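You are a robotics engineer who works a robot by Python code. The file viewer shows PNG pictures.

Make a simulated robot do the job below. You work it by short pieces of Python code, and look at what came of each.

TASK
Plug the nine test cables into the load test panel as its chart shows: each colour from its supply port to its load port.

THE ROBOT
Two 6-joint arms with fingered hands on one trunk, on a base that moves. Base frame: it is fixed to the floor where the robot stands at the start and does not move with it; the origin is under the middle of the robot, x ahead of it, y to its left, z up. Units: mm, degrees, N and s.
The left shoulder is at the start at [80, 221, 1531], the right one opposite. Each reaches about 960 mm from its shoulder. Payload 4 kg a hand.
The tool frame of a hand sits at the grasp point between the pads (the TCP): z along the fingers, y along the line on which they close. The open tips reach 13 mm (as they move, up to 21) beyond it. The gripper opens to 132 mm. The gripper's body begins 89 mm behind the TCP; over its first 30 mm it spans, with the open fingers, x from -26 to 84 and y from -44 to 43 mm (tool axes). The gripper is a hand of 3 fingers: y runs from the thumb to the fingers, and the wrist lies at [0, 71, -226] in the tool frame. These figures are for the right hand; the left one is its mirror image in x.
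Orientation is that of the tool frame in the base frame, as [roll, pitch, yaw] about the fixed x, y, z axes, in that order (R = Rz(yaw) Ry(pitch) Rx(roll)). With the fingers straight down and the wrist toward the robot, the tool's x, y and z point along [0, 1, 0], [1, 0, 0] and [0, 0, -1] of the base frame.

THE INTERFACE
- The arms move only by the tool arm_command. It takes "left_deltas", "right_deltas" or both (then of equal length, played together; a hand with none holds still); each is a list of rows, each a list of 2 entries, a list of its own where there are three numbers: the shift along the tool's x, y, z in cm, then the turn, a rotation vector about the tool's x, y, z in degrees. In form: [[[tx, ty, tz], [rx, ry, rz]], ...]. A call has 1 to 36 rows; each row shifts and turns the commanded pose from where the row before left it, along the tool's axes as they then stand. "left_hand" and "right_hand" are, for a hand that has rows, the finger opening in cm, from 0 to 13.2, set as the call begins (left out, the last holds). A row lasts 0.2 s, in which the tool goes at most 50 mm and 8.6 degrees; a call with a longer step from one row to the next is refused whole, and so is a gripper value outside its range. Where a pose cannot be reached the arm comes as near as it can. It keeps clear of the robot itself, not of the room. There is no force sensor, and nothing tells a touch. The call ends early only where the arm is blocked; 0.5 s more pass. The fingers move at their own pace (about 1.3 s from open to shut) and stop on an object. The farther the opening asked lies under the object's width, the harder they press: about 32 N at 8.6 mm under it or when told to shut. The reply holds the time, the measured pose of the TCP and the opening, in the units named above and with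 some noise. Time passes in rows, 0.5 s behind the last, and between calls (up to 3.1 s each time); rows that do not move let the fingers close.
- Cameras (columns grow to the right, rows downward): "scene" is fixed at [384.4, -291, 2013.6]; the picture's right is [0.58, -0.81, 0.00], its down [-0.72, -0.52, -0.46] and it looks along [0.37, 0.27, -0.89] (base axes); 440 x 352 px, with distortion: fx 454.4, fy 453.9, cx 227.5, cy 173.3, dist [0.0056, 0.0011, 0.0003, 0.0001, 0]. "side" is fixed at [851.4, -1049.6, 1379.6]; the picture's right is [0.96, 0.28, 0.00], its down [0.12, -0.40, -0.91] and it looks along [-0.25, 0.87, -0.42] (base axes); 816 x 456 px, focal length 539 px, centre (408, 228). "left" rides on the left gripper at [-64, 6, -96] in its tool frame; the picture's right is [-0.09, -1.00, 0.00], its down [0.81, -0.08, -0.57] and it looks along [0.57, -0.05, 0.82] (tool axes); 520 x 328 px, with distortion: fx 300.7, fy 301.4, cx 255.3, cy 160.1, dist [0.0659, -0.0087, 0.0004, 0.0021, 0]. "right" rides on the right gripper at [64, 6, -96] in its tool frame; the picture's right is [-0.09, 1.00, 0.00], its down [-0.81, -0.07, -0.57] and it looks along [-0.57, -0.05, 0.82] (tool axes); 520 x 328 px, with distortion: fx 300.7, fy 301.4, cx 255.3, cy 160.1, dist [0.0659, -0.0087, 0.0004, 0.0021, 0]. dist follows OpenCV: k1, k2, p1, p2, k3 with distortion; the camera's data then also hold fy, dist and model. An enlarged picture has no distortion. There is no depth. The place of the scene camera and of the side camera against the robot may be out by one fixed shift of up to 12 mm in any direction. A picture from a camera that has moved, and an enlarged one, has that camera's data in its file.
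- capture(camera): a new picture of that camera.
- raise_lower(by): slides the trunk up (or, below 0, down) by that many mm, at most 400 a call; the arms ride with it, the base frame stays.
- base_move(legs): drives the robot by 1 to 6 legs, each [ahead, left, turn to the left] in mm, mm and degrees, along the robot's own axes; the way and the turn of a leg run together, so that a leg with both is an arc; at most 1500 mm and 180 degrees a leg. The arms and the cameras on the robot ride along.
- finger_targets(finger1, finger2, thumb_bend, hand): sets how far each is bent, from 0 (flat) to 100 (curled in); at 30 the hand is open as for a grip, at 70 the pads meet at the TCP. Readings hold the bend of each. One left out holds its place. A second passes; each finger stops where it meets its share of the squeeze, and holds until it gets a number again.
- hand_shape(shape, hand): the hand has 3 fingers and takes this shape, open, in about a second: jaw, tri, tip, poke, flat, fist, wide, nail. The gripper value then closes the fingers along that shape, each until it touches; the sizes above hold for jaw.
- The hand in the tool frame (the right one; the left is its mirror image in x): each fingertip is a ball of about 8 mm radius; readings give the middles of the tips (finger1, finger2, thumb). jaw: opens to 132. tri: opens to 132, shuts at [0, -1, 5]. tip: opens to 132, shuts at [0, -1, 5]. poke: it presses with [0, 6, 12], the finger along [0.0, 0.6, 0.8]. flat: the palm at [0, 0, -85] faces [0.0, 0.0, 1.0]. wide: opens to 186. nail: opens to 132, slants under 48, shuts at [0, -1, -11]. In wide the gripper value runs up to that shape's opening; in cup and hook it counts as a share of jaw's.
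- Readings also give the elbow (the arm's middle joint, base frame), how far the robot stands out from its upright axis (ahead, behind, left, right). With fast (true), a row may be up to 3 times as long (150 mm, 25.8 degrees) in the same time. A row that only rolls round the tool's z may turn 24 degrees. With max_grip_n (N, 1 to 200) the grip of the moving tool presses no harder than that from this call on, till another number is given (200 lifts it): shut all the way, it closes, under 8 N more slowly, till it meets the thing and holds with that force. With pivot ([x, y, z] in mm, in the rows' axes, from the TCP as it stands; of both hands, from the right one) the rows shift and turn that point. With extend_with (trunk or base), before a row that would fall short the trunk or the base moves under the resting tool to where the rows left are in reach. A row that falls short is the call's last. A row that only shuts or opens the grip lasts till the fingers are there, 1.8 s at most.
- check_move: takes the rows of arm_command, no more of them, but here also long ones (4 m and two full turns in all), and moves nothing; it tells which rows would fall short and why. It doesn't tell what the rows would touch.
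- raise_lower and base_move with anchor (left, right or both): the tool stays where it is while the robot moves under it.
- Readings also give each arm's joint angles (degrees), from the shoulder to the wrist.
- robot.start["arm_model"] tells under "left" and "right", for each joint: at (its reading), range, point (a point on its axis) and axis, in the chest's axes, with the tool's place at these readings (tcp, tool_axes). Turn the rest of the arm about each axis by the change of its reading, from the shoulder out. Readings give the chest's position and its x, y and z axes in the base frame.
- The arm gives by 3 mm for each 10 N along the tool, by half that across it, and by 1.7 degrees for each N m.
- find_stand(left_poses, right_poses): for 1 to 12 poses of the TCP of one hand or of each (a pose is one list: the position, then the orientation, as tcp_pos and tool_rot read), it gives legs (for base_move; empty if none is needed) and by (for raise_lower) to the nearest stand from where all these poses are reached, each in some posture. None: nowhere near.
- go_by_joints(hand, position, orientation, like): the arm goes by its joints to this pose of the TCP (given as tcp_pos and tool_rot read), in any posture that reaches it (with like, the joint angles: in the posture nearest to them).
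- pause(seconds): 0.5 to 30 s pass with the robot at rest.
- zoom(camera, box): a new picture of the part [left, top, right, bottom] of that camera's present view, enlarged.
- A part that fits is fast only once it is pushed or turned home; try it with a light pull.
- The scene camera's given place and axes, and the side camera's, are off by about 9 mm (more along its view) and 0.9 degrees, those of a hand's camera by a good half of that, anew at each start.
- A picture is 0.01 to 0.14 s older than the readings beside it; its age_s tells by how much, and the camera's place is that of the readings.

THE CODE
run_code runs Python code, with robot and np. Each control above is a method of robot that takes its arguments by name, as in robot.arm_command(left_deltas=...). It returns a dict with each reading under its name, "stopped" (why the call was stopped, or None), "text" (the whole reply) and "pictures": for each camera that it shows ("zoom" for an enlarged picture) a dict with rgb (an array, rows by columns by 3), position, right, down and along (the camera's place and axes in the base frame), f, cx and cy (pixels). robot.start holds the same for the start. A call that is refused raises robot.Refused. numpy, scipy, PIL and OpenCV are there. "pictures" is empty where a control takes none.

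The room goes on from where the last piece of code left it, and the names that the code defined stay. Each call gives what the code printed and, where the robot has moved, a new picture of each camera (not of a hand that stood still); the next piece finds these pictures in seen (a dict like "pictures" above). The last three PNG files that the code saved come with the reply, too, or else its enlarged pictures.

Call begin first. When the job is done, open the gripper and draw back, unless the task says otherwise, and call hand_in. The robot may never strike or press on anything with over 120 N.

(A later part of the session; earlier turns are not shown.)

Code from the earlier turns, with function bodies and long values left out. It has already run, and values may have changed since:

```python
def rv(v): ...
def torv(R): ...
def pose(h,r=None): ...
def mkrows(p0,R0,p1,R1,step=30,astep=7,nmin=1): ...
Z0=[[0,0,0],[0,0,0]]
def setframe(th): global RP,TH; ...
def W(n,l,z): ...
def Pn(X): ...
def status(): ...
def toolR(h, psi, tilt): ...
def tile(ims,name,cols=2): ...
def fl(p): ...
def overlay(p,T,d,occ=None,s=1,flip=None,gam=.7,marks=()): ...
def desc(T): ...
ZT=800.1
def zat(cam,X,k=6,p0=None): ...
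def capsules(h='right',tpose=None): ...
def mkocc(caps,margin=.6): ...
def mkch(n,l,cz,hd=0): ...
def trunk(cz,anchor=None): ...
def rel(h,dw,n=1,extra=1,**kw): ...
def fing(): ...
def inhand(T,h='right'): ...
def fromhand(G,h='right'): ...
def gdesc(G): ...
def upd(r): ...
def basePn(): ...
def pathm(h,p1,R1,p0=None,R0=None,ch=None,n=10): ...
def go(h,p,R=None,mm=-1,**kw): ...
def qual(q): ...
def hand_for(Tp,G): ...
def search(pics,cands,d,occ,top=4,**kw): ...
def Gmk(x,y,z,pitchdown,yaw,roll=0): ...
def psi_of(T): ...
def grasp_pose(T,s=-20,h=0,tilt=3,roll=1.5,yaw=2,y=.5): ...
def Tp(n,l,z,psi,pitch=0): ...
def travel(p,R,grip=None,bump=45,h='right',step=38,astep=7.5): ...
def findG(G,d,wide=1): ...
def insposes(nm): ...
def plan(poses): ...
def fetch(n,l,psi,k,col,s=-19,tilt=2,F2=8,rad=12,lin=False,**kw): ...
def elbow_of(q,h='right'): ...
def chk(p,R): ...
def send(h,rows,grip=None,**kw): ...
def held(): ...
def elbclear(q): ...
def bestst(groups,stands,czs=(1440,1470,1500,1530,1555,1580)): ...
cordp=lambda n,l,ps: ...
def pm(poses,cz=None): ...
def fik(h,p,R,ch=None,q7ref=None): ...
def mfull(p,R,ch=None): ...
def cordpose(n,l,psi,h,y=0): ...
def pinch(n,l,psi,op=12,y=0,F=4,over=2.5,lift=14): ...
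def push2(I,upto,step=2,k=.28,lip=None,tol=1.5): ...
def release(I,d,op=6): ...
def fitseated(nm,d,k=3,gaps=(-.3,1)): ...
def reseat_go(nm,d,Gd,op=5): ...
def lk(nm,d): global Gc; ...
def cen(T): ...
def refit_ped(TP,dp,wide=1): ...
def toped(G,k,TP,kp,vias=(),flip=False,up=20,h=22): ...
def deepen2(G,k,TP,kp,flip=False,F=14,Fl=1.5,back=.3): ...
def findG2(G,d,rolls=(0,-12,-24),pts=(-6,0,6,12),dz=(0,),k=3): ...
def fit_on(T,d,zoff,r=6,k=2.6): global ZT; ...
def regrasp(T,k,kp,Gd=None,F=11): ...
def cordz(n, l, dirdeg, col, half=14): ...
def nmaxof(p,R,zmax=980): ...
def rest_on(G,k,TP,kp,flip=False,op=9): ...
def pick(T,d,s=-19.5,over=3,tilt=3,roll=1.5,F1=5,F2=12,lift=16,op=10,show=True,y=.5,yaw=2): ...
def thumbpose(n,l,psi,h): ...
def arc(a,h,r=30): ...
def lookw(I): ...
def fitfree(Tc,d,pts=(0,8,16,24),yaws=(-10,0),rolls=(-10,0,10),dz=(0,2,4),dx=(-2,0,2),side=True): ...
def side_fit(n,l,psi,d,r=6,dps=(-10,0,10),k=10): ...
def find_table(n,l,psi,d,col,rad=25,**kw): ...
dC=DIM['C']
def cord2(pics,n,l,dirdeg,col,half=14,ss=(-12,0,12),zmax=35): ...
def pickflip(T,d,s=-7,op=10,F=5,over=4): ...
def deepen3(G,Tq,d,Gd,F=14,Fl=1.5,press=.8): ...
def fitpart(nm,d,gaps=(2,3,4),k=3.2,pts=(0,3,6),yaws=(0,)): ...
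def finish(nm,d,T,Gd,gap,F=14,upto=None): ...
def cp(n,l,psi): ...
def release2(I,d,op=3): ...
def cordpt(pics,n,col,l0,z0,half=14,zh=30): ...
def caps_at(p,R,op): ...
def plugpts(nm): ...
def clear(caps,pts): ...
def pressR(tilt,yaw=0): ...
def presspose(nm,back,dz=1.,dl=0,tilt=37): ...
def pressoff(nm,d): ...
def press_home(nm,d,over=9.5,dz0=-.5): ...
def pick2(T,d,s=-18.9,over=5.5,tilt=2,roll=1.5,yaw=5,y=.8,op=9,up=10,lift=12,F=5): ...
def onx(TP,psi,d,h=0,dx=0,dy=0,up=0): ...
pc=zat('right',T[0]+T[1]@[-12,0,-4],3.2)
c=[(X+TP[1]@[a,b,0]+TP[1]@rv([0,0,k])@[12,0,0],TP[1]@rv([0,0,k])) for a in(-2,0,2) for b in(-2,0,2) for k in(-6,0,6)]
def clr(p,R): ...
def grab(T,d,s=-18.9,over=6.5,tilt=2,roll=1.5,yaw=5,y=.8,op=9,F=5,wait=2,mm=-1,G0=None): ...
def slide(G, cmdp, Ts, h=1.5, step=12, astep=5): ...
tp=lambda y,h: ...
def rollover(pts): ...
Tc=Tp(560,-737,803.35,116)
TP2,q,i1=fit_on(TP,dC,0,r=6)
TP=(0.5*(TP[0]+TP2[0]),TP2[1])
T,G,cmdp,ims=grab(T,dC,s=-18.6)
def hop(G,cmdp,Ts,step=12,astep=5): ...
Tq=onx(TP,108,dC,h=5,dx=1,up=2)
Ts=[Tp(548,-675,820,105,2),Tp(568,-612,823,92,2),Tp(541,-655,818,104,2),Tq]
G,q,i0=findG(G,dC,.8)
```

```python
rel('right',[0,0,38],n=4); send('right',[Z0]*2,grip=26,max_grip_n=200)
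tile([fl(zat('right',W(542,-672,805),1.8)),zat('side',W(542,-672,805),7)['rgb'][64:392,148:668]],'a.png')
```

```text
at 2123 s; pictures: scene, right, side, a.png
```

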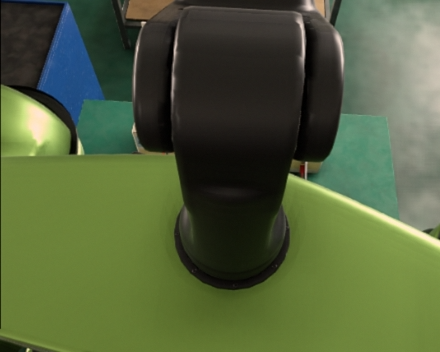

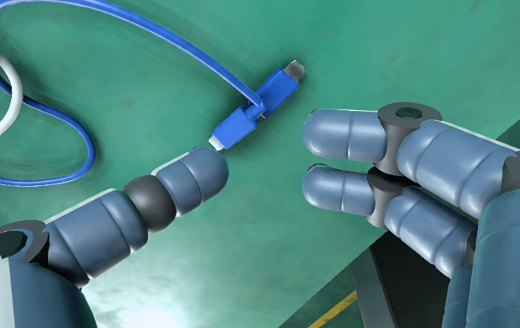

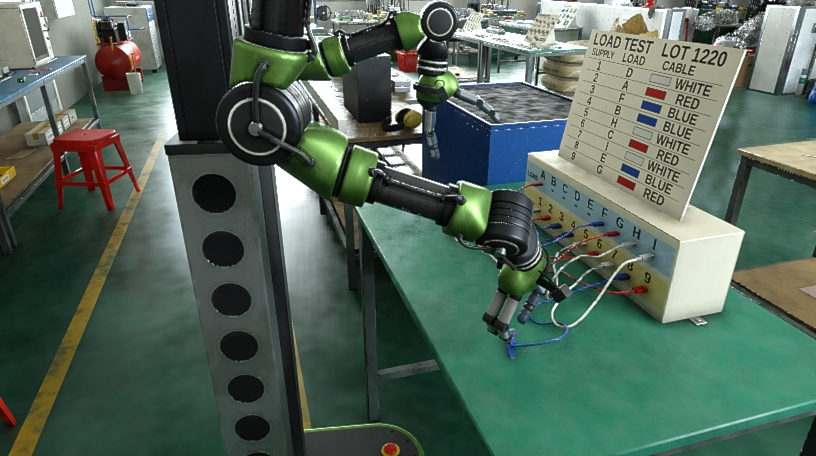

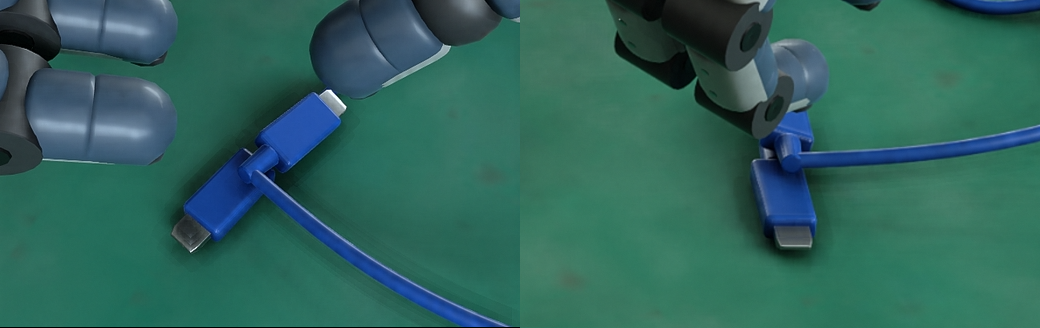

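```python
go('right',W(548,-648,836),toolR('right',78,2),step=15); send('right',[Z0])
Tc=Tp(556,-628,808.5,73)
pc=zat('right',W(552,-645,806),2.4); oc=mkocc(capsules())
c=[(Tc[0]+Tc[1]@[a,b,z],Tc[1]@rv([0,0,y])@rv([0,-pt,0])@rv([r,0,0])) for a in(-6,-3,0,3,6) for b in(-4,-2,0,2,4) for z in (-1,) for y in(-6,0,6) for pt in (-8,0) for r in (-15,0,15)]
T,_,q=search([pc],c,dC,oc,top=8,prior=(.05,.02)); print(desc(T),qual(q),gdesc(inhand(T)))
T2,ims=fitfree(T,dC,pts=(-4,0,4),yaws=(0,),rolls=(-10,0,10),dz=(-1,0,1),dx=(-2,0,2))
tile([overlay(pc,T,dC,oc)]+ims,'a.png')
```

```text
Traceback (most recent call last):
  File "code390", line 1, in <module>
    go('right',W(548,-648,836),toolR('right',78,2),step=15); send('right',[Z0])
    ~~^^^^^^^^^^^^^^^^^^^^^^^^^^^^^^^^^^^^^^^^^^^^^^^^^^^^^
  File "code33", line 12, in go
    if m<mm: raise RuntimeError('UNREACHABLE margin %.1f q %s'%(m,q.round()))
             ^^^^^^^^^^^^^^^^^^^^^^^^^^^^^^^^^^^^^^^^^^^^^^^^^^^^^^^^^^^^^^^^
RuntimeError: UNREACHABLE margin -99.0 q [ -18.  -22.    0.   91.  -21.  -33. -145.]
at 2123 s; pictures: none, as the robot has not moved
```

```python
print(status())
tgt=(W(548,-648,845),toolR('right',78,2))
print(fik('right',*tgt), [pm([tgt,(W(548,-648,797),tgt[1])],cz) for cz in (1500,1540,1580)])
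```

```text
left [ 595.95 -301.78 1072.5 ] [147.6, -0.1, 107.0] w 131.8 q [-4.9, -29.2, 0.0, 136.9, -0.2, -115.2, -0.2]
right [ 540.07 -679.15  845.2 ] [-178.5, 4.5, -29.4] w 25.7 q [6.1, -21.1, 0.0, 91.9, 42.0, -49.2, 115.0]
base [435.3, -245.8, 21.9] chest [436.7, -245.3, 1579.3] t 2122.9
None
(array([ -18.29,  -22.27,    0.  ,   93.04,  -20.46,  -33.95, -145.81]), np.float64(18.94951755341861)) [[20, 23], [23, 18], [19, 11]]
at 2123 s; pictures: none, as the robot has not moved
```

```python
trunk(1545,'right')
travel(W(548,-648,850),toolR('right',78,2),bump=30); print(status())
go('right',W(550,-648,832),step=10); send('right',[Z0])
Tc=Tp(556,-628,808.5,73)
pc=zat('right',W(552,-645,806),2.4); oc=mkocc(capsules())
c=[(Tc[0]+Tc[1]@[a,b,z],Tc[1]@rv([0,0,y])@rv([0,-pt,0])@rv([r,0,0])) for a in(-6,-3,0,3,6) for b in(-4,-2,0,2,4) for z in (-1,) for y in(-6,0,6) for pt in (-8,0) for r in (-15,0,15)]
T,_,q=search([pc],c,dC,oc,top=8,prior=(.05,.02)); print(desc(T),qual(q),gdesc(inhand(T)))
T2,ims=fitfree(T,dC,pts=(-4,0,4),yaws=(0,),rolls=(-10,0,10),dz=(-1,0,1),dx=(-2,0,2))
tile([overlay(pc,T,dC,oc)]+ims,'a.png')
```

```text
left [ 596.46 -301.16 1038.5 ] [147.6, -0.1, 107.0] w 131.8 q [-4.9, -29.2, 0.0, 136.7, -0.2, -115.1, -0.2]
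right [ 547.8  -648.09  849.5 ] [179.8, 2.1, -69.9] w 25.7 q [-19.0, -24.8, 0.0, 101.8, -18.3, -40.1, -148.2]
base [435.3, -245.8, 21.9] chest [437.4, -246.2, 1546.7] t 2142.6
None
pos [ 554.75 -617.8   804.4 ] yaw 70.7 pitch(up+) -5.4 roll -17.1 [0.3] inhand [-30.16   1.47  29.15] rot(roll,pitch,yaw in plug axes) [-16.54   8.25  -5.92]
hand pos [ 555.5  -615.85  801.88] yaw 70.2 pitch(up+) -1.2 roll -28.1 [0.31] inhand [-32.15   1.16  31.74] rot(roll,pitch,yaw in plug axes) [-27.75   4.87  -6.71]
side pos [ 553.19 -616.71  806.09] yaw 70.3 pitch(up+) -0.4 roll -10.0 [0.54] inhand [-30.95   3.22  27.48] rot(roll,pitch,yaw in plug axes) [-9.8   2.92 -7.31]
at 2144 s; pictures: scene, right, left, side, a.png
```

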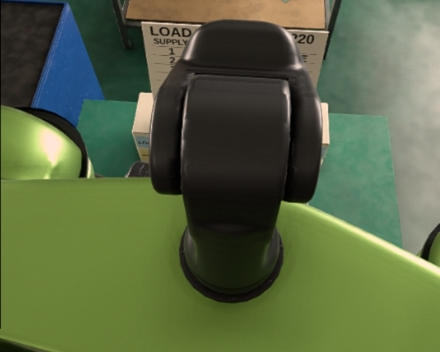

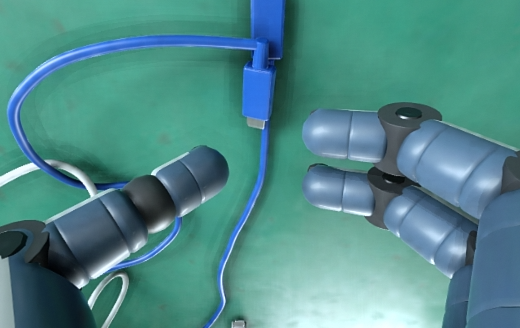

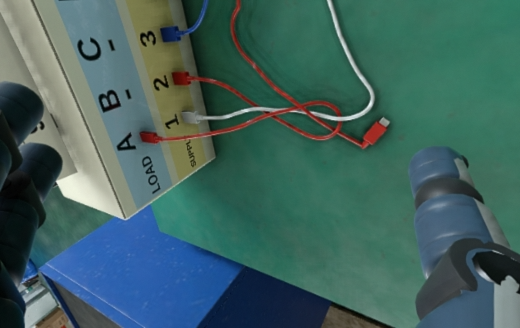

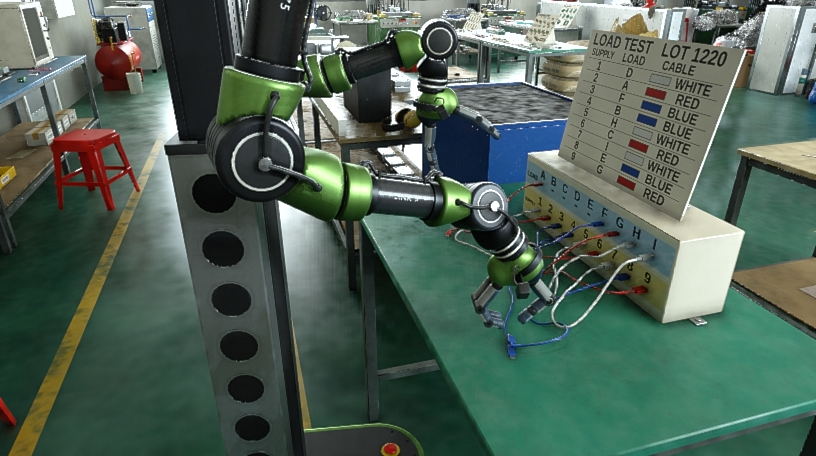

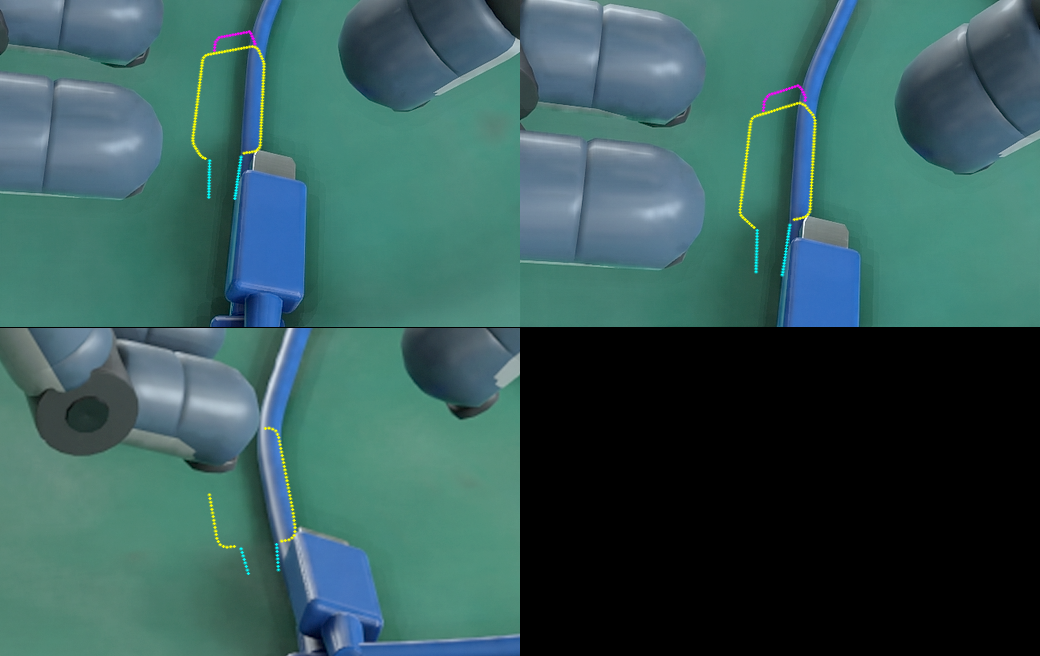

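```python
go('right',W(546,-662,828),step=10); send('right',[Z0])
Tc=Tp(552,-643,808,72)
pc=zat('right',W(548,-655,806),2.4); oc=mkocc(capsules())
c=[(Tc[0]+Tc[1]@[a,b,z],Tc[1]@rv([0,0,y])@rv([0,-pt,0])@rv([r,0,0])) for a in(-6,-3,0,3,6) for b in(-4,-2,0,2,4) for z in (0,) for y in(-6,0,6) for pt in (-8,0) for r in (0,15)]
T,_,q=search([pc],c,dC,oc,top=8,prior=(.05,.02)); print(desc(T),qual(q),gdesc(inhand(T)))
T2,ims=fitfree(T,dC,pts=(-4,0,4),yaws=(0,),rolls=(-10,0,10),dz=(-1,0,1),dx=(-2,0,2))
tile([overlay(pc,T,dC,oc)]+ims,'a.png')
```

```text
pos [ 553.09 -648.68  806.18] yaw 69.1 pitch(up+) -8.9 roll 15.5 [0.98] inhand [-12.26  -4.48  21.54] rot(roll,pitch,yaw in plug axes) [ 16.23   9.5  -10.03]
hand pos [ 553.1  -648.65  806.14] yaw 69.1 pitch(up+) -8.8 roll 15.6 [0.99] inhand [-12.29  -4.47  21.58] rot(roll,pitch,yaw in plug axes) [ 16.32   9.39 -10.02]
side pos [ 551.19 -650.83  808.23] yaw 69.1 pitch(up+) -8.3 roll 15.2 [0.77] inhand [-9.82 -3.09 19.41] rot(roll,pitch,yaw in plug axes) [15.89  8.94 -9.99]
at 2145 s; pictures: scene, right, side, a.png
```

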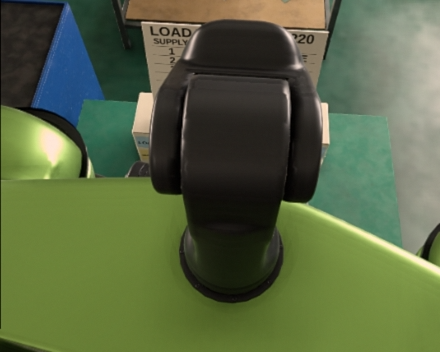

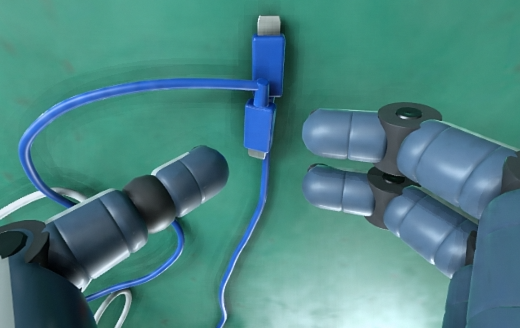

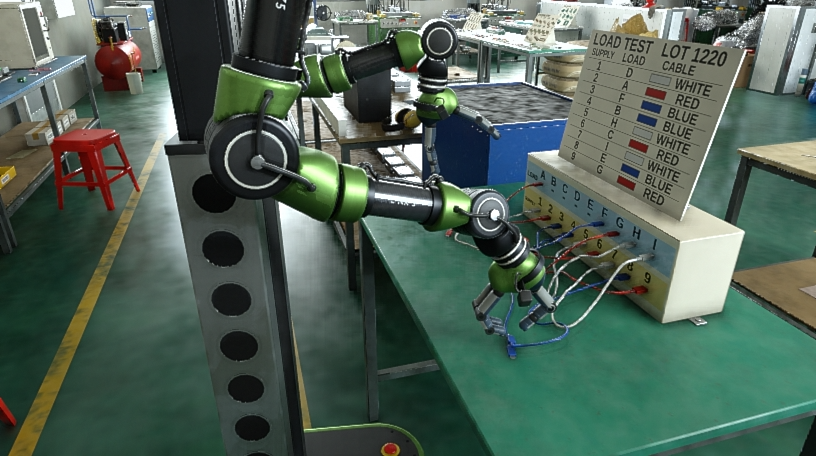

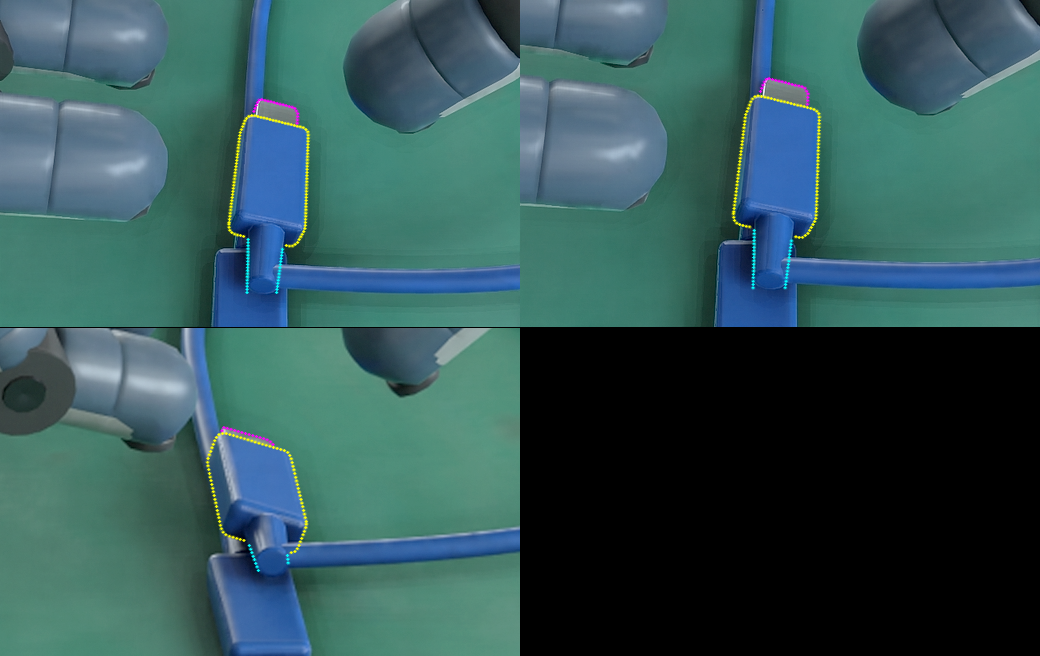

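```python
Tl=(T[0],RP@rv([0,0,psi_of(T)]))
go('right',*grasp_pose(Tl,-20,12,.5,-2,6,.8),grip=21,step=8); send('right',[Z0])
T,ims=fitfree(T,dC,pts=(-3,0,3),yaws=(0,),rolls=(-6,0,6),dz=(-1,0,1),dx=(-2,0,2),side=False)
Tl=(T[0],RP@rv([0,0,psi_of(T)]))
cmdp=grasp_pose(Tl,-20,-3,.5,-2,6,.8); go('right',*cmdp,step=4); send('right',[Z0])
T,ims=fitfree(T,dC,pts=(-3,0,3),yaws=(0,),rolls=(-6,0,6),dz=(-1,0,1),dx=(-2,0,2)); print(pose('right')[0][2],fing())
tile(ims,'a.png')
```

```text
hand pos [ 553.69 -647.95  806.34] yaw 69.4 pitch(up+) -7.9 roll 15.5 [0.98] inhand [-20.21  -2.96   4.67] rot(roll,pitch,yaw in plug axes) [13.9   7.48 -7.37]
hand pos [ 555.37 -649.73  805.75] yaw 66.5 pitch(up+) -10.7 roll 23.1 [0.95] inhand [-19.68  -3.24  -7.18] rot(roll,pitch,yaw in plug axes) [ 22.03   9.1  -11.14]
side pos [ 554.7  -650.39  806.14] yaw 66.9 pitch(up+) -10.2 roll 23.6 [0.74] inhand [-18.87  -2.75  -7.57] rot(roll,pitch,yaw in plug axes) [ 22.38   8.6  -10.73]
798.5 w 20.6 tips [[12.2, 18.5, -10.8], [-11.2, 18.2, -10.9], [-0.7, -18.4, -12.9]]
at 2148 s; pictures: scene, right, side, a.png
```

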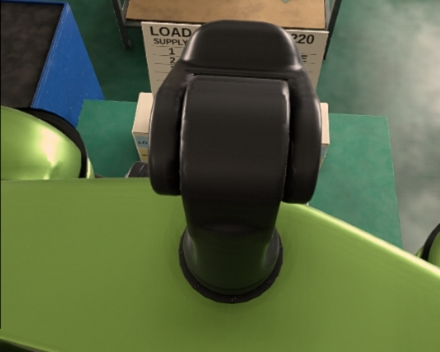

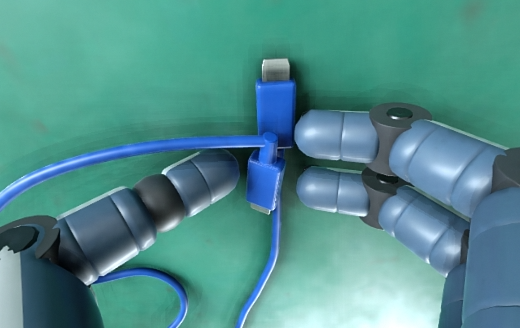

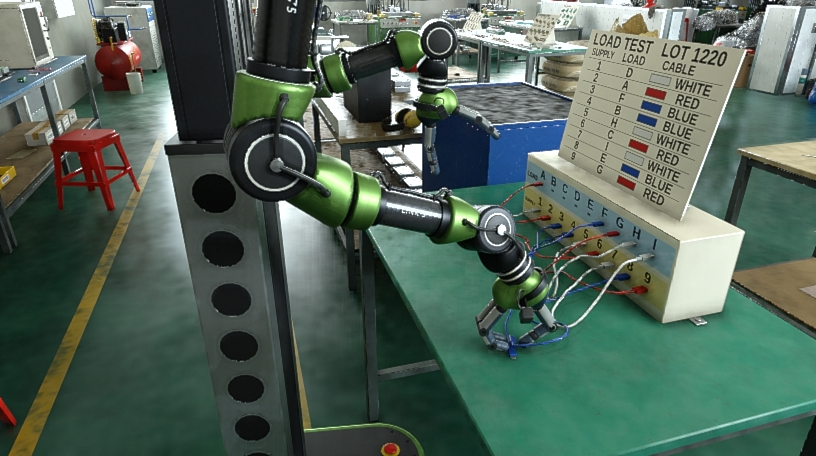

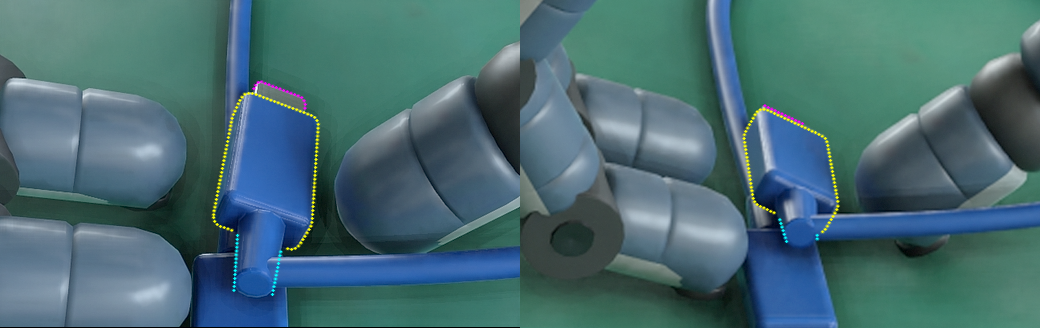

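```python
G=inhand(T)
send('right',[Z0],grip=0,max_grip_n=3); send('right',[Z0]*3); print(fing())
T,ims=fitfree(T,dC,pts=(-3,3,8),yaws=(-4,0,4),rolls=(-20,-10,0,10),dz=(-1,1),dx=(-2,0,2)); tile(ims,'a.png')
```

```text
w 10.5 tips [[12.0, 13.0, -10.7], [-12.0, 12.5, -10.1], [0.0, -12.8, -12.8]]
hand pos [ 556.22 -648.14  805.91] yaw 62.1 pitch(up+) -10.0 roll 9.9 [0.9] inhand [-21.08  -3.7   -8.4 ] rot(roll,pitch,yaw in plug axes) [  8.96   8.91 -14.32]
side pos [ 555.49 -648.9   806.59] yaw 61.9 pitch(up+) -10.9 roll 10.3 [0.79] inhand [-20.17  -3.16  -9.06] rot(roll,pitch,yaw in plug axes) [  9.47   9.71 -14.64]
at 2150 s; pictures: scene, right, side, a.png
```

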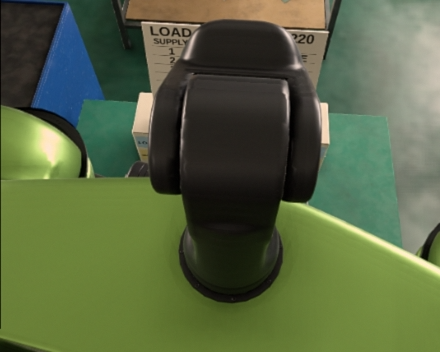

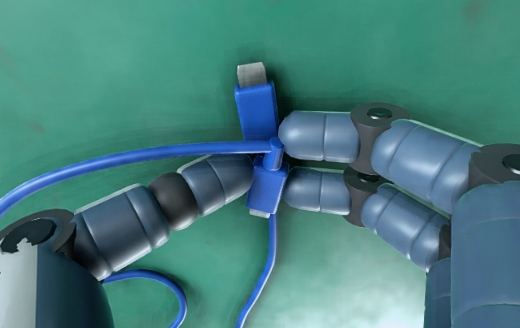

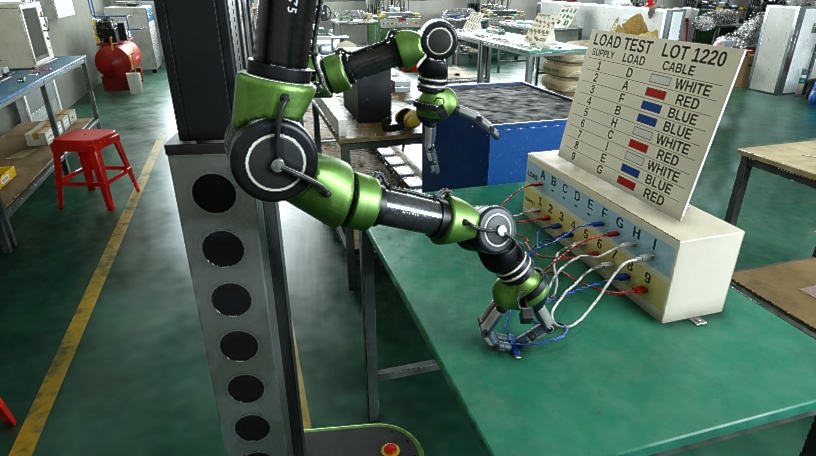

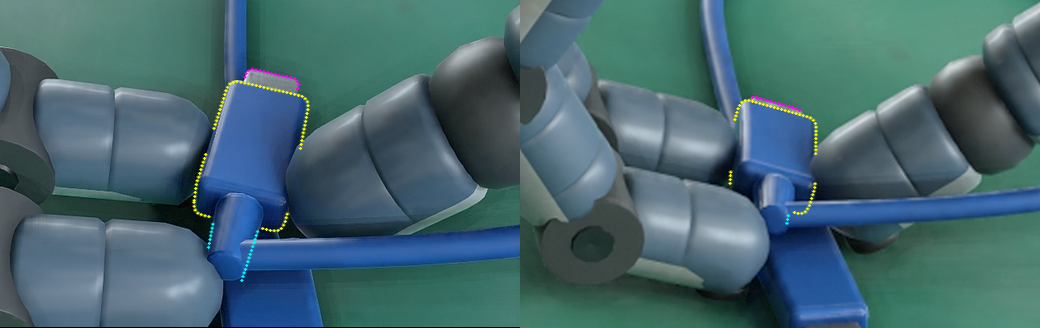

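```python
G=inhand(T)
rel('right',[0,0,16],n=4); G,q,i1=findG(G,dC); i2=zat('side',fromhand(G)[0]+[0,0,-8],8)['rgb'][64:392,148:668]
if q>.7 and G[0][2]<-7.2: send('right',[Z0]*2,grip=0,max_grip_n=10); G,q,i3=findG(G,dC)
else: i3=i1
tile([i1,i2,i3],'a.png')
```

```text
inhand [-21.22  -3.6   -6.35] rot(roll,pitch,yaw in plug axes) [ 14.04  11.75 -14.22] [0.96] w 9.5 tips [[12.0, 13.0, -10.7], [-12.0, 12.5, -10.1], [-0.2, -12.4, -12.4]]
at 2152 s; pictures: scene, right, side, a.png
```

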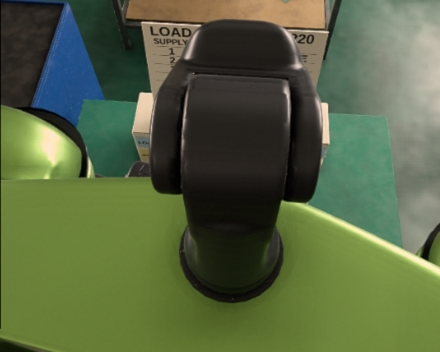

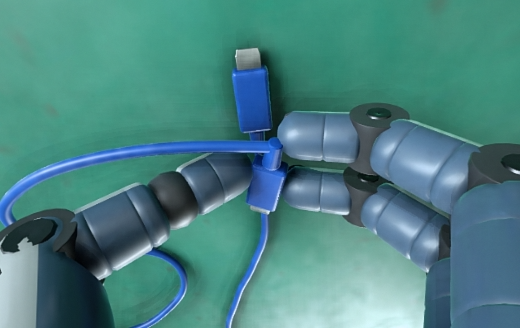

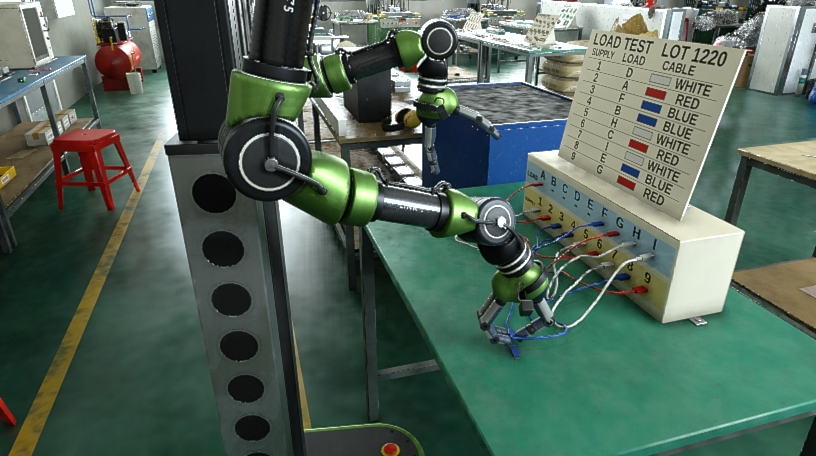

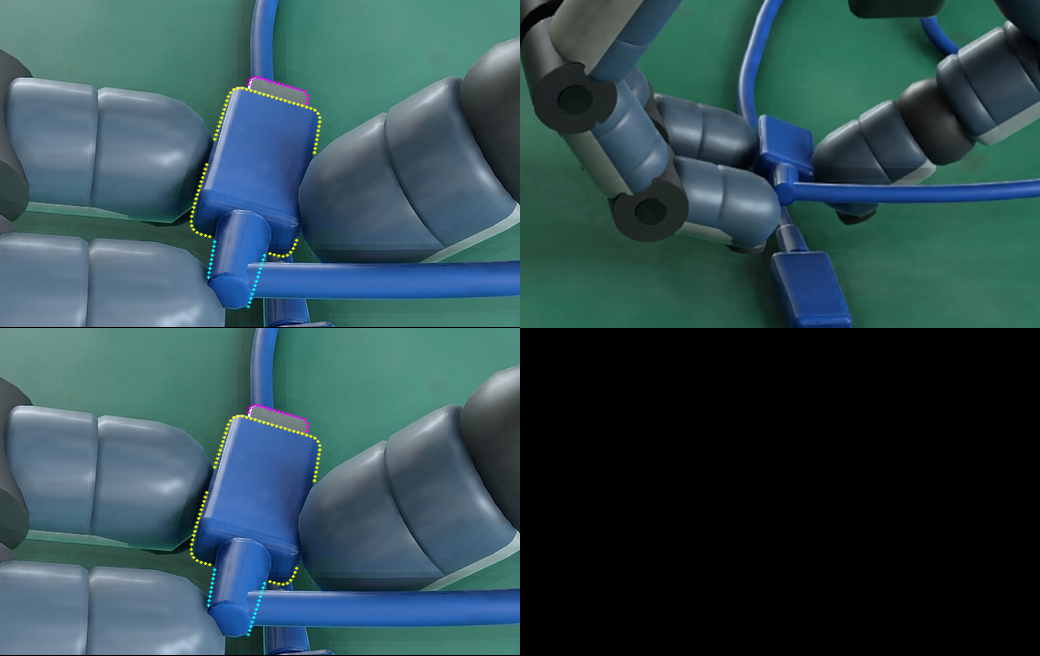

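```python
pc=zat('right',W(543,-688,804),2.6); Tn=fromhand(G); oc=mkocc(capsules()+[(Tn[0]+Tn[1]@[-4,0,0],Tn[0]+Tn[1]@[-20,0,0],6.5),(Tn[0]+Tn[1]@[-24,0,0],Tn[0]+Tn[1]@[-36,0,0],3.3)])
Tg=Tp(541,-700,803.35,-100)
c=[(Tg[0]+Tg[1]@[a,b,0],Tg[1]@rv([0,0,k])) for a in range(-12,13,2) for b in(-6,-3,0,3,6) for k in(-8,0,8)]
TP,_,q=search([pc],c,dC,oc,top=6,flat=1); print(desc(TP),qual(q),desc(Tn))
for ps in (70,76,82):
    Tq=onx(TP,ps,dC,h=0,dx=0); Gl=Gmk(*G[0],11,-14,8); print(ps,pm([hand_for(Tq,Gl),hand_for(Tq,Gmk(-20.2,-2.5,-9.7,5.5,-7,-3))]),pathm('right',*hand_for(Tq,Gl))[0])
tile([overlay(pc,TP,dC,oc)],'a.png')
```

```text
pos [ 541.01 -695.35  803.35] yaw -104.0 pitch(up+) 0.0 roll 0.0 [1.0] pos [ 554.03 -647.25  817.59] yaw 63.2 pitch(up+) -13.3 roll 15.0
70 [7, -3] -99
76 [9, 1] -99
82 [7, 13] -99
at 2152 s; pictures: a.png
```

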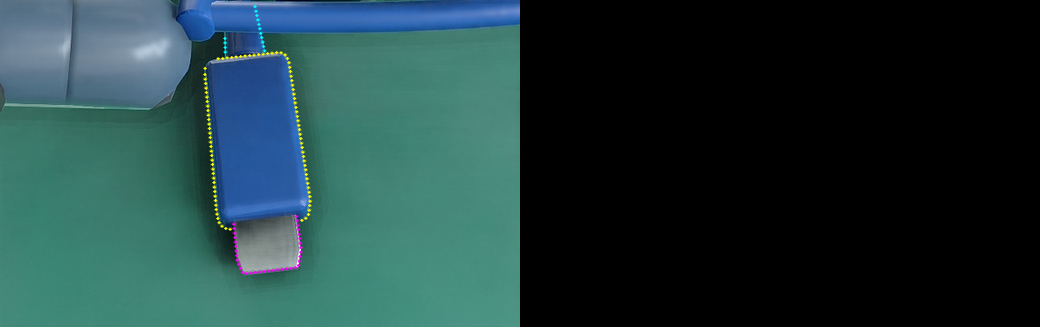

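```python
print(status())
Gl=Gmk(*G[0],11,-14,8); Gd=Gmk(-20.2,-2.5,-9.7,5.5,-7,-3)
def qat(p,R,ch): 
    q,m=fik('right',p,R,ch); return q.round(),round(m)
for st in [(237,-440,-10),(250,-480,0),(255,-500,10),(255,-470,10),(255,-500,20),(265,-500,5)]:
    ch=mkch(st[0],st[1],1545,st[2])
    print(st,[qat(*hand_for(onx(TP,ps,dC),g),ch)[1] for ps in (70,82) for g in (Gl,Gd)],qat(*hand_for(onx(TP,78,dC),Gl),ch)[0],[qat(*x,ch)[1] for x in insposes('E')])
```

```text
left [ 596.46 -301.16 1038.6 ] [147.6, -0.1, 107.0] w 131.8 q [-4.9, -29.2, 0.0, 136.7, -0.2, -115.2, -0.2]
right [ 545.02 -666.78  811.2 ] [177.8, 0.5, -72.3] w 9.5 q [-15.4, -21.9, 0.0, 93.3, -19.7, -36.8, -147.8]
base [435.3, -245.9, 21.9] chest [436.4, -245.9, 1546.8] t 2151.3
None
(237, -440, -10) [7, -3, 6, 13] [ 11. -24.   0.  88.  53. -31. 122.] [11, -15]
(250, -480, 0) [0, 13, -13, 3] [ 16. -31.   0.  92.  57. -25. 120.] [13, 1]
(255, -500, 10) [-29, 7, -55, -8] [ 33. -36.   0.  94.  64. -29. 108.] [8, 11]
(255, -470, 10) [-70, -26, -71, -35] [ 50. -34.   0.  94.  63. -42.  99.] [8, 14]
(255, -500, 20) [-71, -55, -71, -69] [ 75. -38.   0.  95.  62. -52.  88.] [5, 14]
(265, -500, 5) [-5, 13, -28, -5] [ 20. -36.   0.  94.  61. -23. 116.] [9, 8]
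at 2152 s; pictures: none, as the robot has not moved
```

```python
b0=basePn(); p0,R0=pose('right'); Gl=Gmk(*G[0],11,-13,6)
for st in [(262,-495,3),(255,-490,0),(262,-510,3),(262,-520,5)]:
    out=[]
    for t in (0,.25,.5,.75,1):
        s_=np.array(b0)*(1-t)+np.array(st)*t; out.append(qat(p0,R0,mkch(s_[0],s_[1],1546,s_[2]))[1])
    ch=mkch(st[0],st[1],1546,st[2])
    print(st,out,[qat(*hand_for(onx(TP,66,dC),g),ch) for g in (Gl,Gd)],[qat(*x,ch)[1] for x in insposes('E')])
```

```text
(262, -495, 3) [22, 22, 23, 24, 26] [(array([   4.,  -35.,    0.,   94.,   -1.,  -11., -165.]), -4), (array([  -4.,  -32.,    0.,   96.,  -21.,  -30., -138.]), 15)] [10, 6]
(255, -490, 0) [22, 22, 23, 24, 26] [(array([   1.,  -33.,    0.,   94.,   -0.,  -13., -166.]), -2), (array([  -6.,  -29.,    0.,   95.,  -19.,  -31., -141.]), 16)] [12, 0]
(262, -510, 3) [22, 23, 24, 26, 29] [(array([  -6.,  -35.,    0.,   94.,  -32.,  -14., -128.]), -1), (array([ -11.,  -31.,    0.,   96.,  -27.,  -32., -128.]), 17)] [11, 2]
(262, -520, 5) [22, 23, 25, 27, 30] [(array([  -9.,  -36.,    0.,   95.,  -44.,  -16., -113.]), 1), (array([ -13.,  -32.,    0.,   96.,  -30.,  -34., -122.]), 19)] [10, 3]
at 2152 s; pictures: none, as the robot has not moved
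```

```python
def amove(n,l,hd):
    b=basePn(); d=rv([0,0,-b[2]])@np.array([n-b[0],l-b[1],0]); legs=[[float(d[0]),float(d[1]),0.]]
    if abs(hd-b[2])>1: legs.append([0.,0.,float(hd-b[2])])
    r=upd(robot.base_move(legs=legs,anchor='right')); print('base',basePn(),r.get('stopped'),Pn(pose('right')[0]),fing())
rel('right',[0,0,8],n=2)
amove(260,-503,3)
G,q,i0=findG(G,dC); print(desc(fromhand(G))); print(status())
tile([i0],'a.png')
```

```text
base [ 260.04 -503.04    2.8 ] None [ 544.21 -667.69  818.  ] w 9.3 tips [[12.1, 12.9, -11.5], [-11.9, 11.8, -9.8], [0.0, -13.0, -13.1]]
inhand [-20.81  -3.46  -6.15] rot(roll,pitch,yaw in plug axes) [  6.78  15.52 -12.75] [0.9] w 9.3 tips [[12.1, 12.9, -11.5], [-11.9, 11.8, -9.8], [0.0, -13.0, -13.1]]
pos [ 553.1  -648.56  824.14] yaw 63.8 pitch(up+) -16.2 roll 7.7
left [ 578.84 -287.11 1038.5 ] [147.6, -0.2, 120.2] w 131.8 q [-4.9, -29.2, 0.0, 136.7, -0.2, -115.1, -0.2]
right [ 544.21 -667.69  818.  ] [177.6, 0.4, -72.6] w 9.3 q [-23.3, -30.5, 0.0, 99.5, -34.7, -44.2, -118.7]
base [488.1, -287.1, 35.0] chest [489.2, -286.5, 1545.1] t 2156.6
None
at 2157 s; pictures: scene, right, left, side, a.png
```

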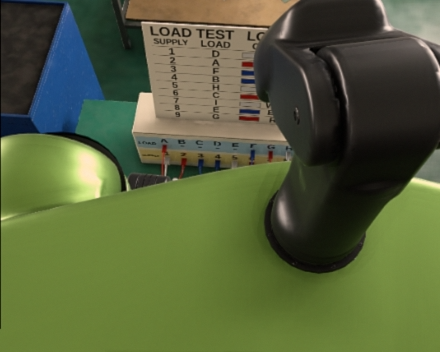

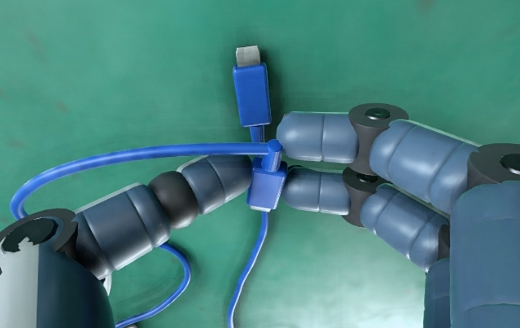

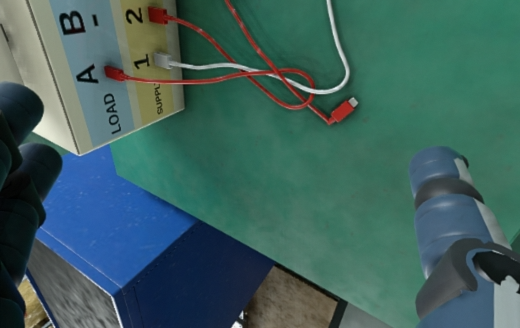

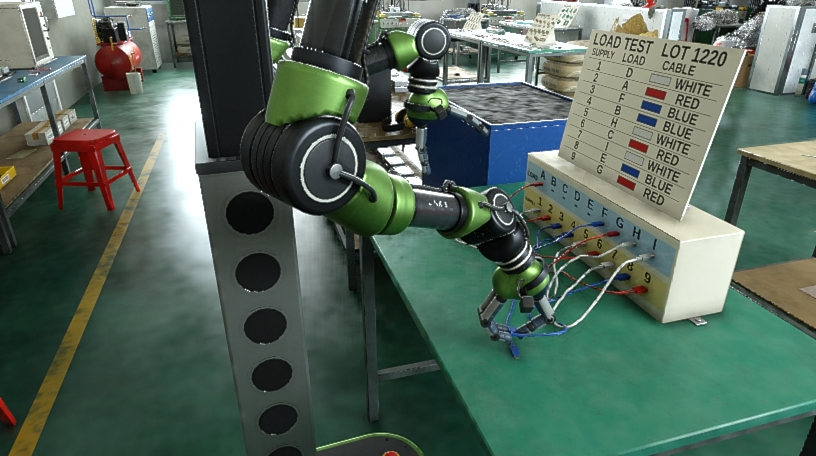

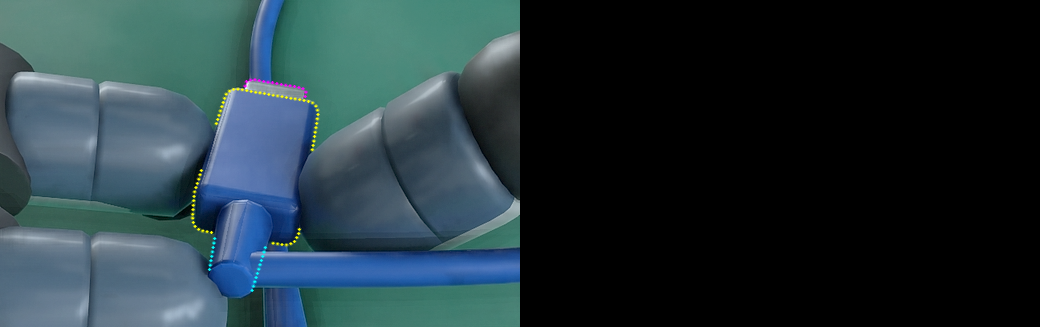

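```python
pc=zat('right',TP[0]+TP[1]@[-12,0,0],2.6); Tn=fromhand(G); oc=mkocc(capsules()+[(Tn[0]+Tn[1]@[-4,0,0],Tn[0]+Tn[1]@[-20,0,0],6.5),(Tn[0]+Tn[1]@[-24,0,0],Tn[0]+Tn[1]@[-36,0,0],3.3)])
c=[(TP[0]+TP[1]@[a,b,0],TP[1]@rv([0,0,k])) for a in range(-4,5,2) for b in(-4,-2,0,2,4) for k in(-5,0,5)]
TP,_,q=search([pc],c,dC,oc,top=6,flat=1); print(desc(TP),qual(q))
Rh=toolR('right',80,7)@rv([1,0,0]); cG=G[0]+G[1]@[-12,0,0]
cP=TP[0]+TP[1]@[-12,0,0]; cP[2]=ZT+6.5+3.25
ph=lambda h:(cP+[0,0,h]-Rh@cG,Rh)
print(pm([ph(8),ph(1)]),pathm('right',*ph(8))[0])
go('right',*ph(9),step=8); send('right',[Z0]); G,q,i0=findG(G,dC); cG=G[0]+G[1]@[-12,0,0]
go('right',*ph(2.2),step=3); send('right',[Z0]); G,q,i1=findG(G,dC); print(desc(fromhand(G)))
tile([i0,i1,zat('side',cP,12)['rgb'][64:392,148:668]],'a.png')
```

```text
pos [ 540.35 -695.25  803.35] yaw -104.0 pitch(up+) 0.0 roll 0.0 [1.0]
[9, 8] 8.732214226433427
inhand [-20.87  -3.43  -6.01] rot(roll,pitch,yaw in plug axes) [  5.99  15.77 -12.58] [0.85] w 9.3 tips [[12.1, 12.9, -11.5], [-11.9, 11.8, -9.8], [0.0, -13.0, -13.1]]
inhand [-20.65  -3.44  -6.65] rot(roll,pitch,yaw in plug axes) [  5.76  15.23 -12.45] [0.88] w 9.3 tips [[12.1, 12.9, -11.5], [-11.9, 11.8, -9.8], [0.0, -13.0, -13.1]]
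pos [ 546.99 -672.87  811.25] yaw 68.1 pitch(up+) -8.7 roll 5.0
at 2160 s; pictures: scene, right, side, a.png
```

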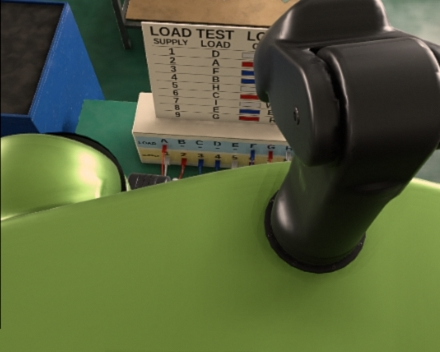

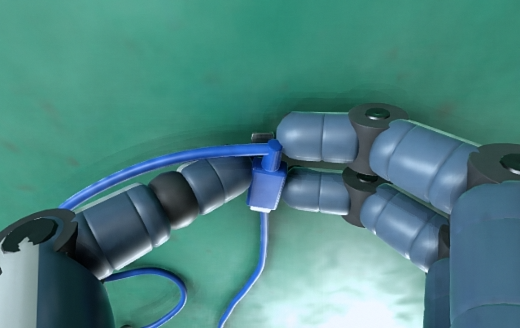

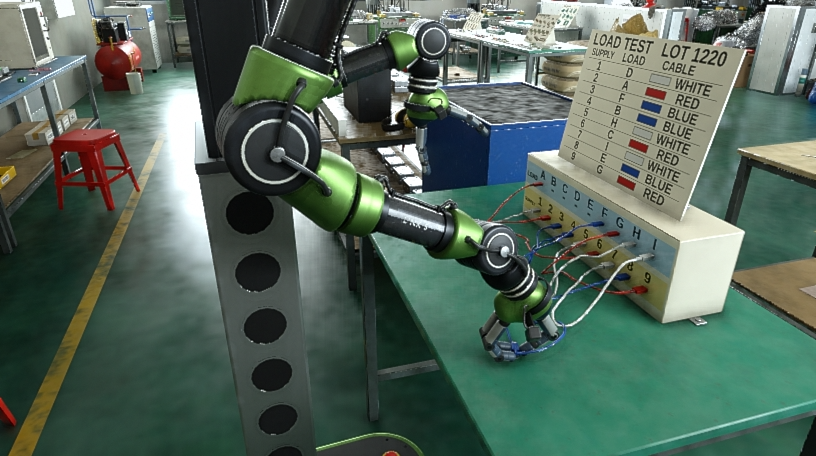

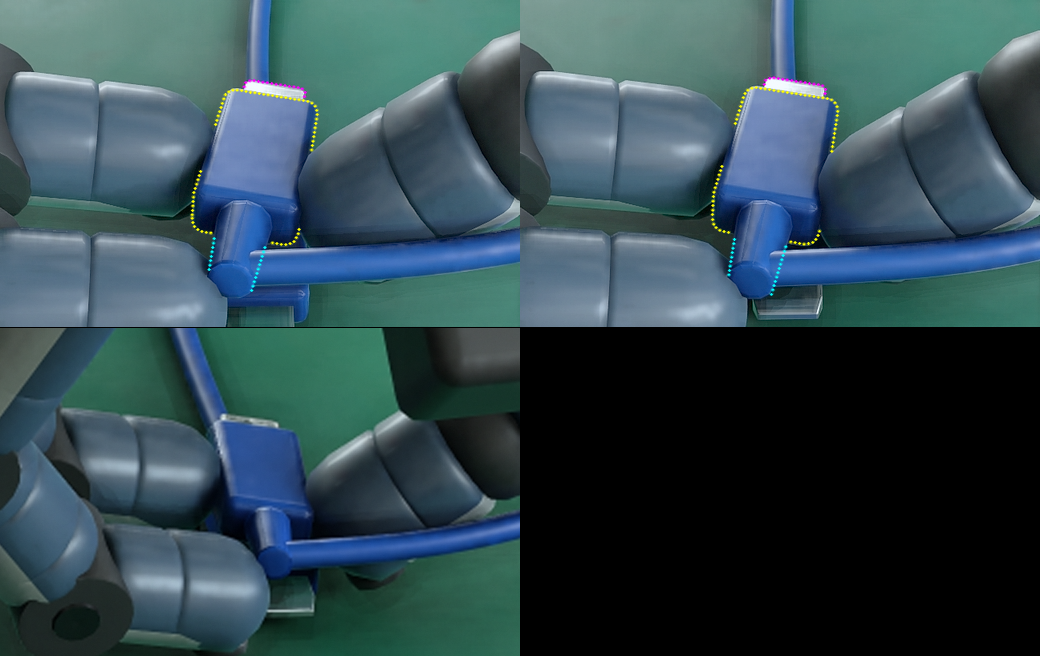

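```python
rel('right',[0,0,-1.3]); send('right',[Z0],grip=0,max_grip_n=1.2); send('right',[Z0]*3,grip=dC['W']+4,max_grip_n=200)
Tq=onx(TP,68,dC,h=0)
T,ims=fitfree(Tq,dC,pts=(-8,0,8),yaws=(-8,0,8),rolls=(-8,0,8),dz=(0,2),dx=(-3,0,3))
print(fing(),pose('right')[0][2]); tile(ims,'a.png')
```

```text
hand pos [ 546.3  -675.57  809.25] yaw 76.4 pitch(up+) -0.5 roll -7.7 [0.42] inhand [-19.02  -2.93  -7.38] rot(roll,pitch,yaw in plug axes) [-7.3   7.63 -2.95]
side pos [ 545.68 -675.5   807.62] yaw 79.5 pitch(up+) -7.8 roll 2.9 [0.57] inhand [-18.79  -2.29  -5.78] rot(roll,pitch,yaw in plug axes) [ 3.52 14.66 -0.66]
w 16.7 tips [[12.4, 16.1, -11.6], [-12.1, 15.6, -10.8], [-0.1, -17.6, -11.7]] 799.6
at 2162 s; pictures: scene, right, side, a.png
```

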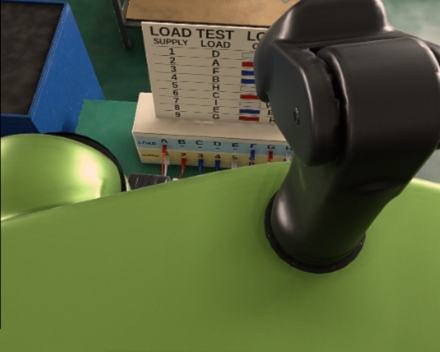

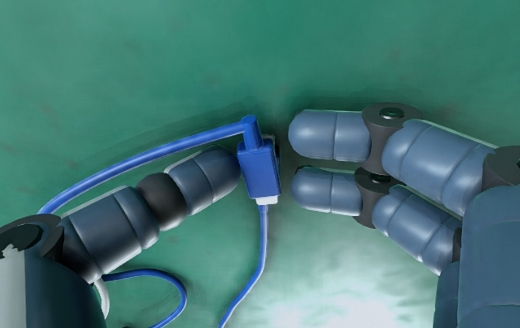

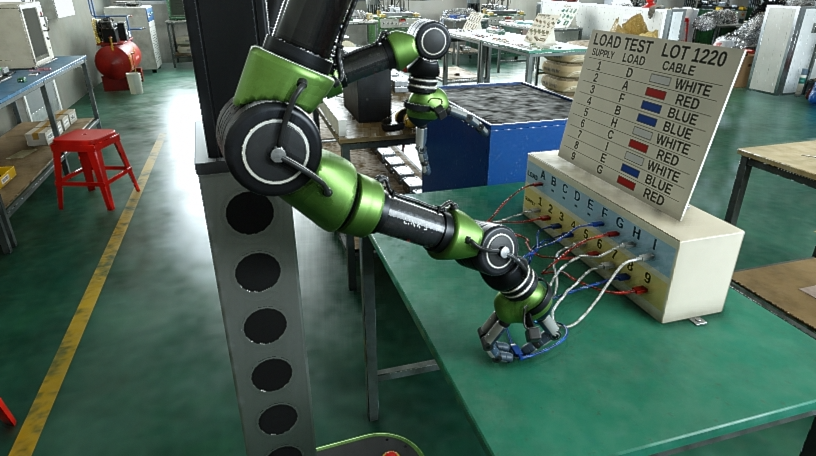

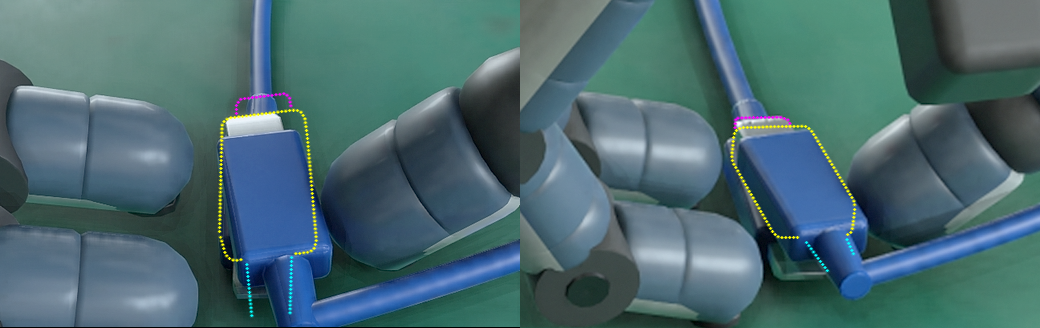

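```python
Tq=onx(TP,87,dC,h=0,dx=-5,dy=-2)
T,q,i0=fit_on(Tq,dC,6.5,r=4.5)
Tl=(T[0],RP@rv([0,0,psi_of(T)-5]))
Gd=Gmk(-20.2,-1.5,-9.7,5.5,-3,-2)
p,R=hand_for(Tl,Gd); p0,R0=pose('right'); print((R0.T@(p-p0)).round(1),torv(R0.T@R).round(1),pathm('right',p,R))
tile([i0],'a.png')
```

```text
on ped pos [ 544.03 -680.16  809.69] yaw 84.5 pitch(up+) -0.4 roll -0.0 [0.76] inhand [-14.2   -1.51  -8.44] rot(roll,pitch,yaw in plug axes) [0.83 7.24 4.6 ]
[ 6.3 -0.4  0.7] [-2.7  1.4 -2.4] (np.float64(7.929693076661323), array([   0.12,  -31.99,    0.  ,   96.17,   -4.74,  -26.01, -164.07]))
at 2162 s; pictures: a.png
```

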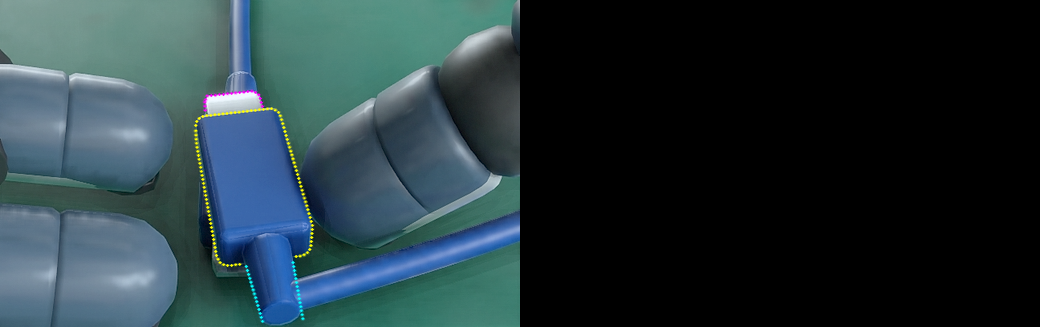

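```python
send('right',[Z0]*3,grip=dC['W']+9,max_grip_n=200)
T,q,i0=fit_on(T,dC,6.5,r=3)
tile([i0,zat('side',T[0]+T[1]@[-12,0,0],12)['rgb'][64:392,148:668]],'a.png')
```

```text
on ped pos [ 543.72 -683.65  809.72] yaw 88.0 pitch(up+) -0.3 roll -0.0 [0.92] inhand [-10.73  -1.82  -8.87] rot(roll,pitch,yaw in plug axes) [1.04 7.17 8.13]
at 2163 s; pictures: scene, right, side, a.png
```

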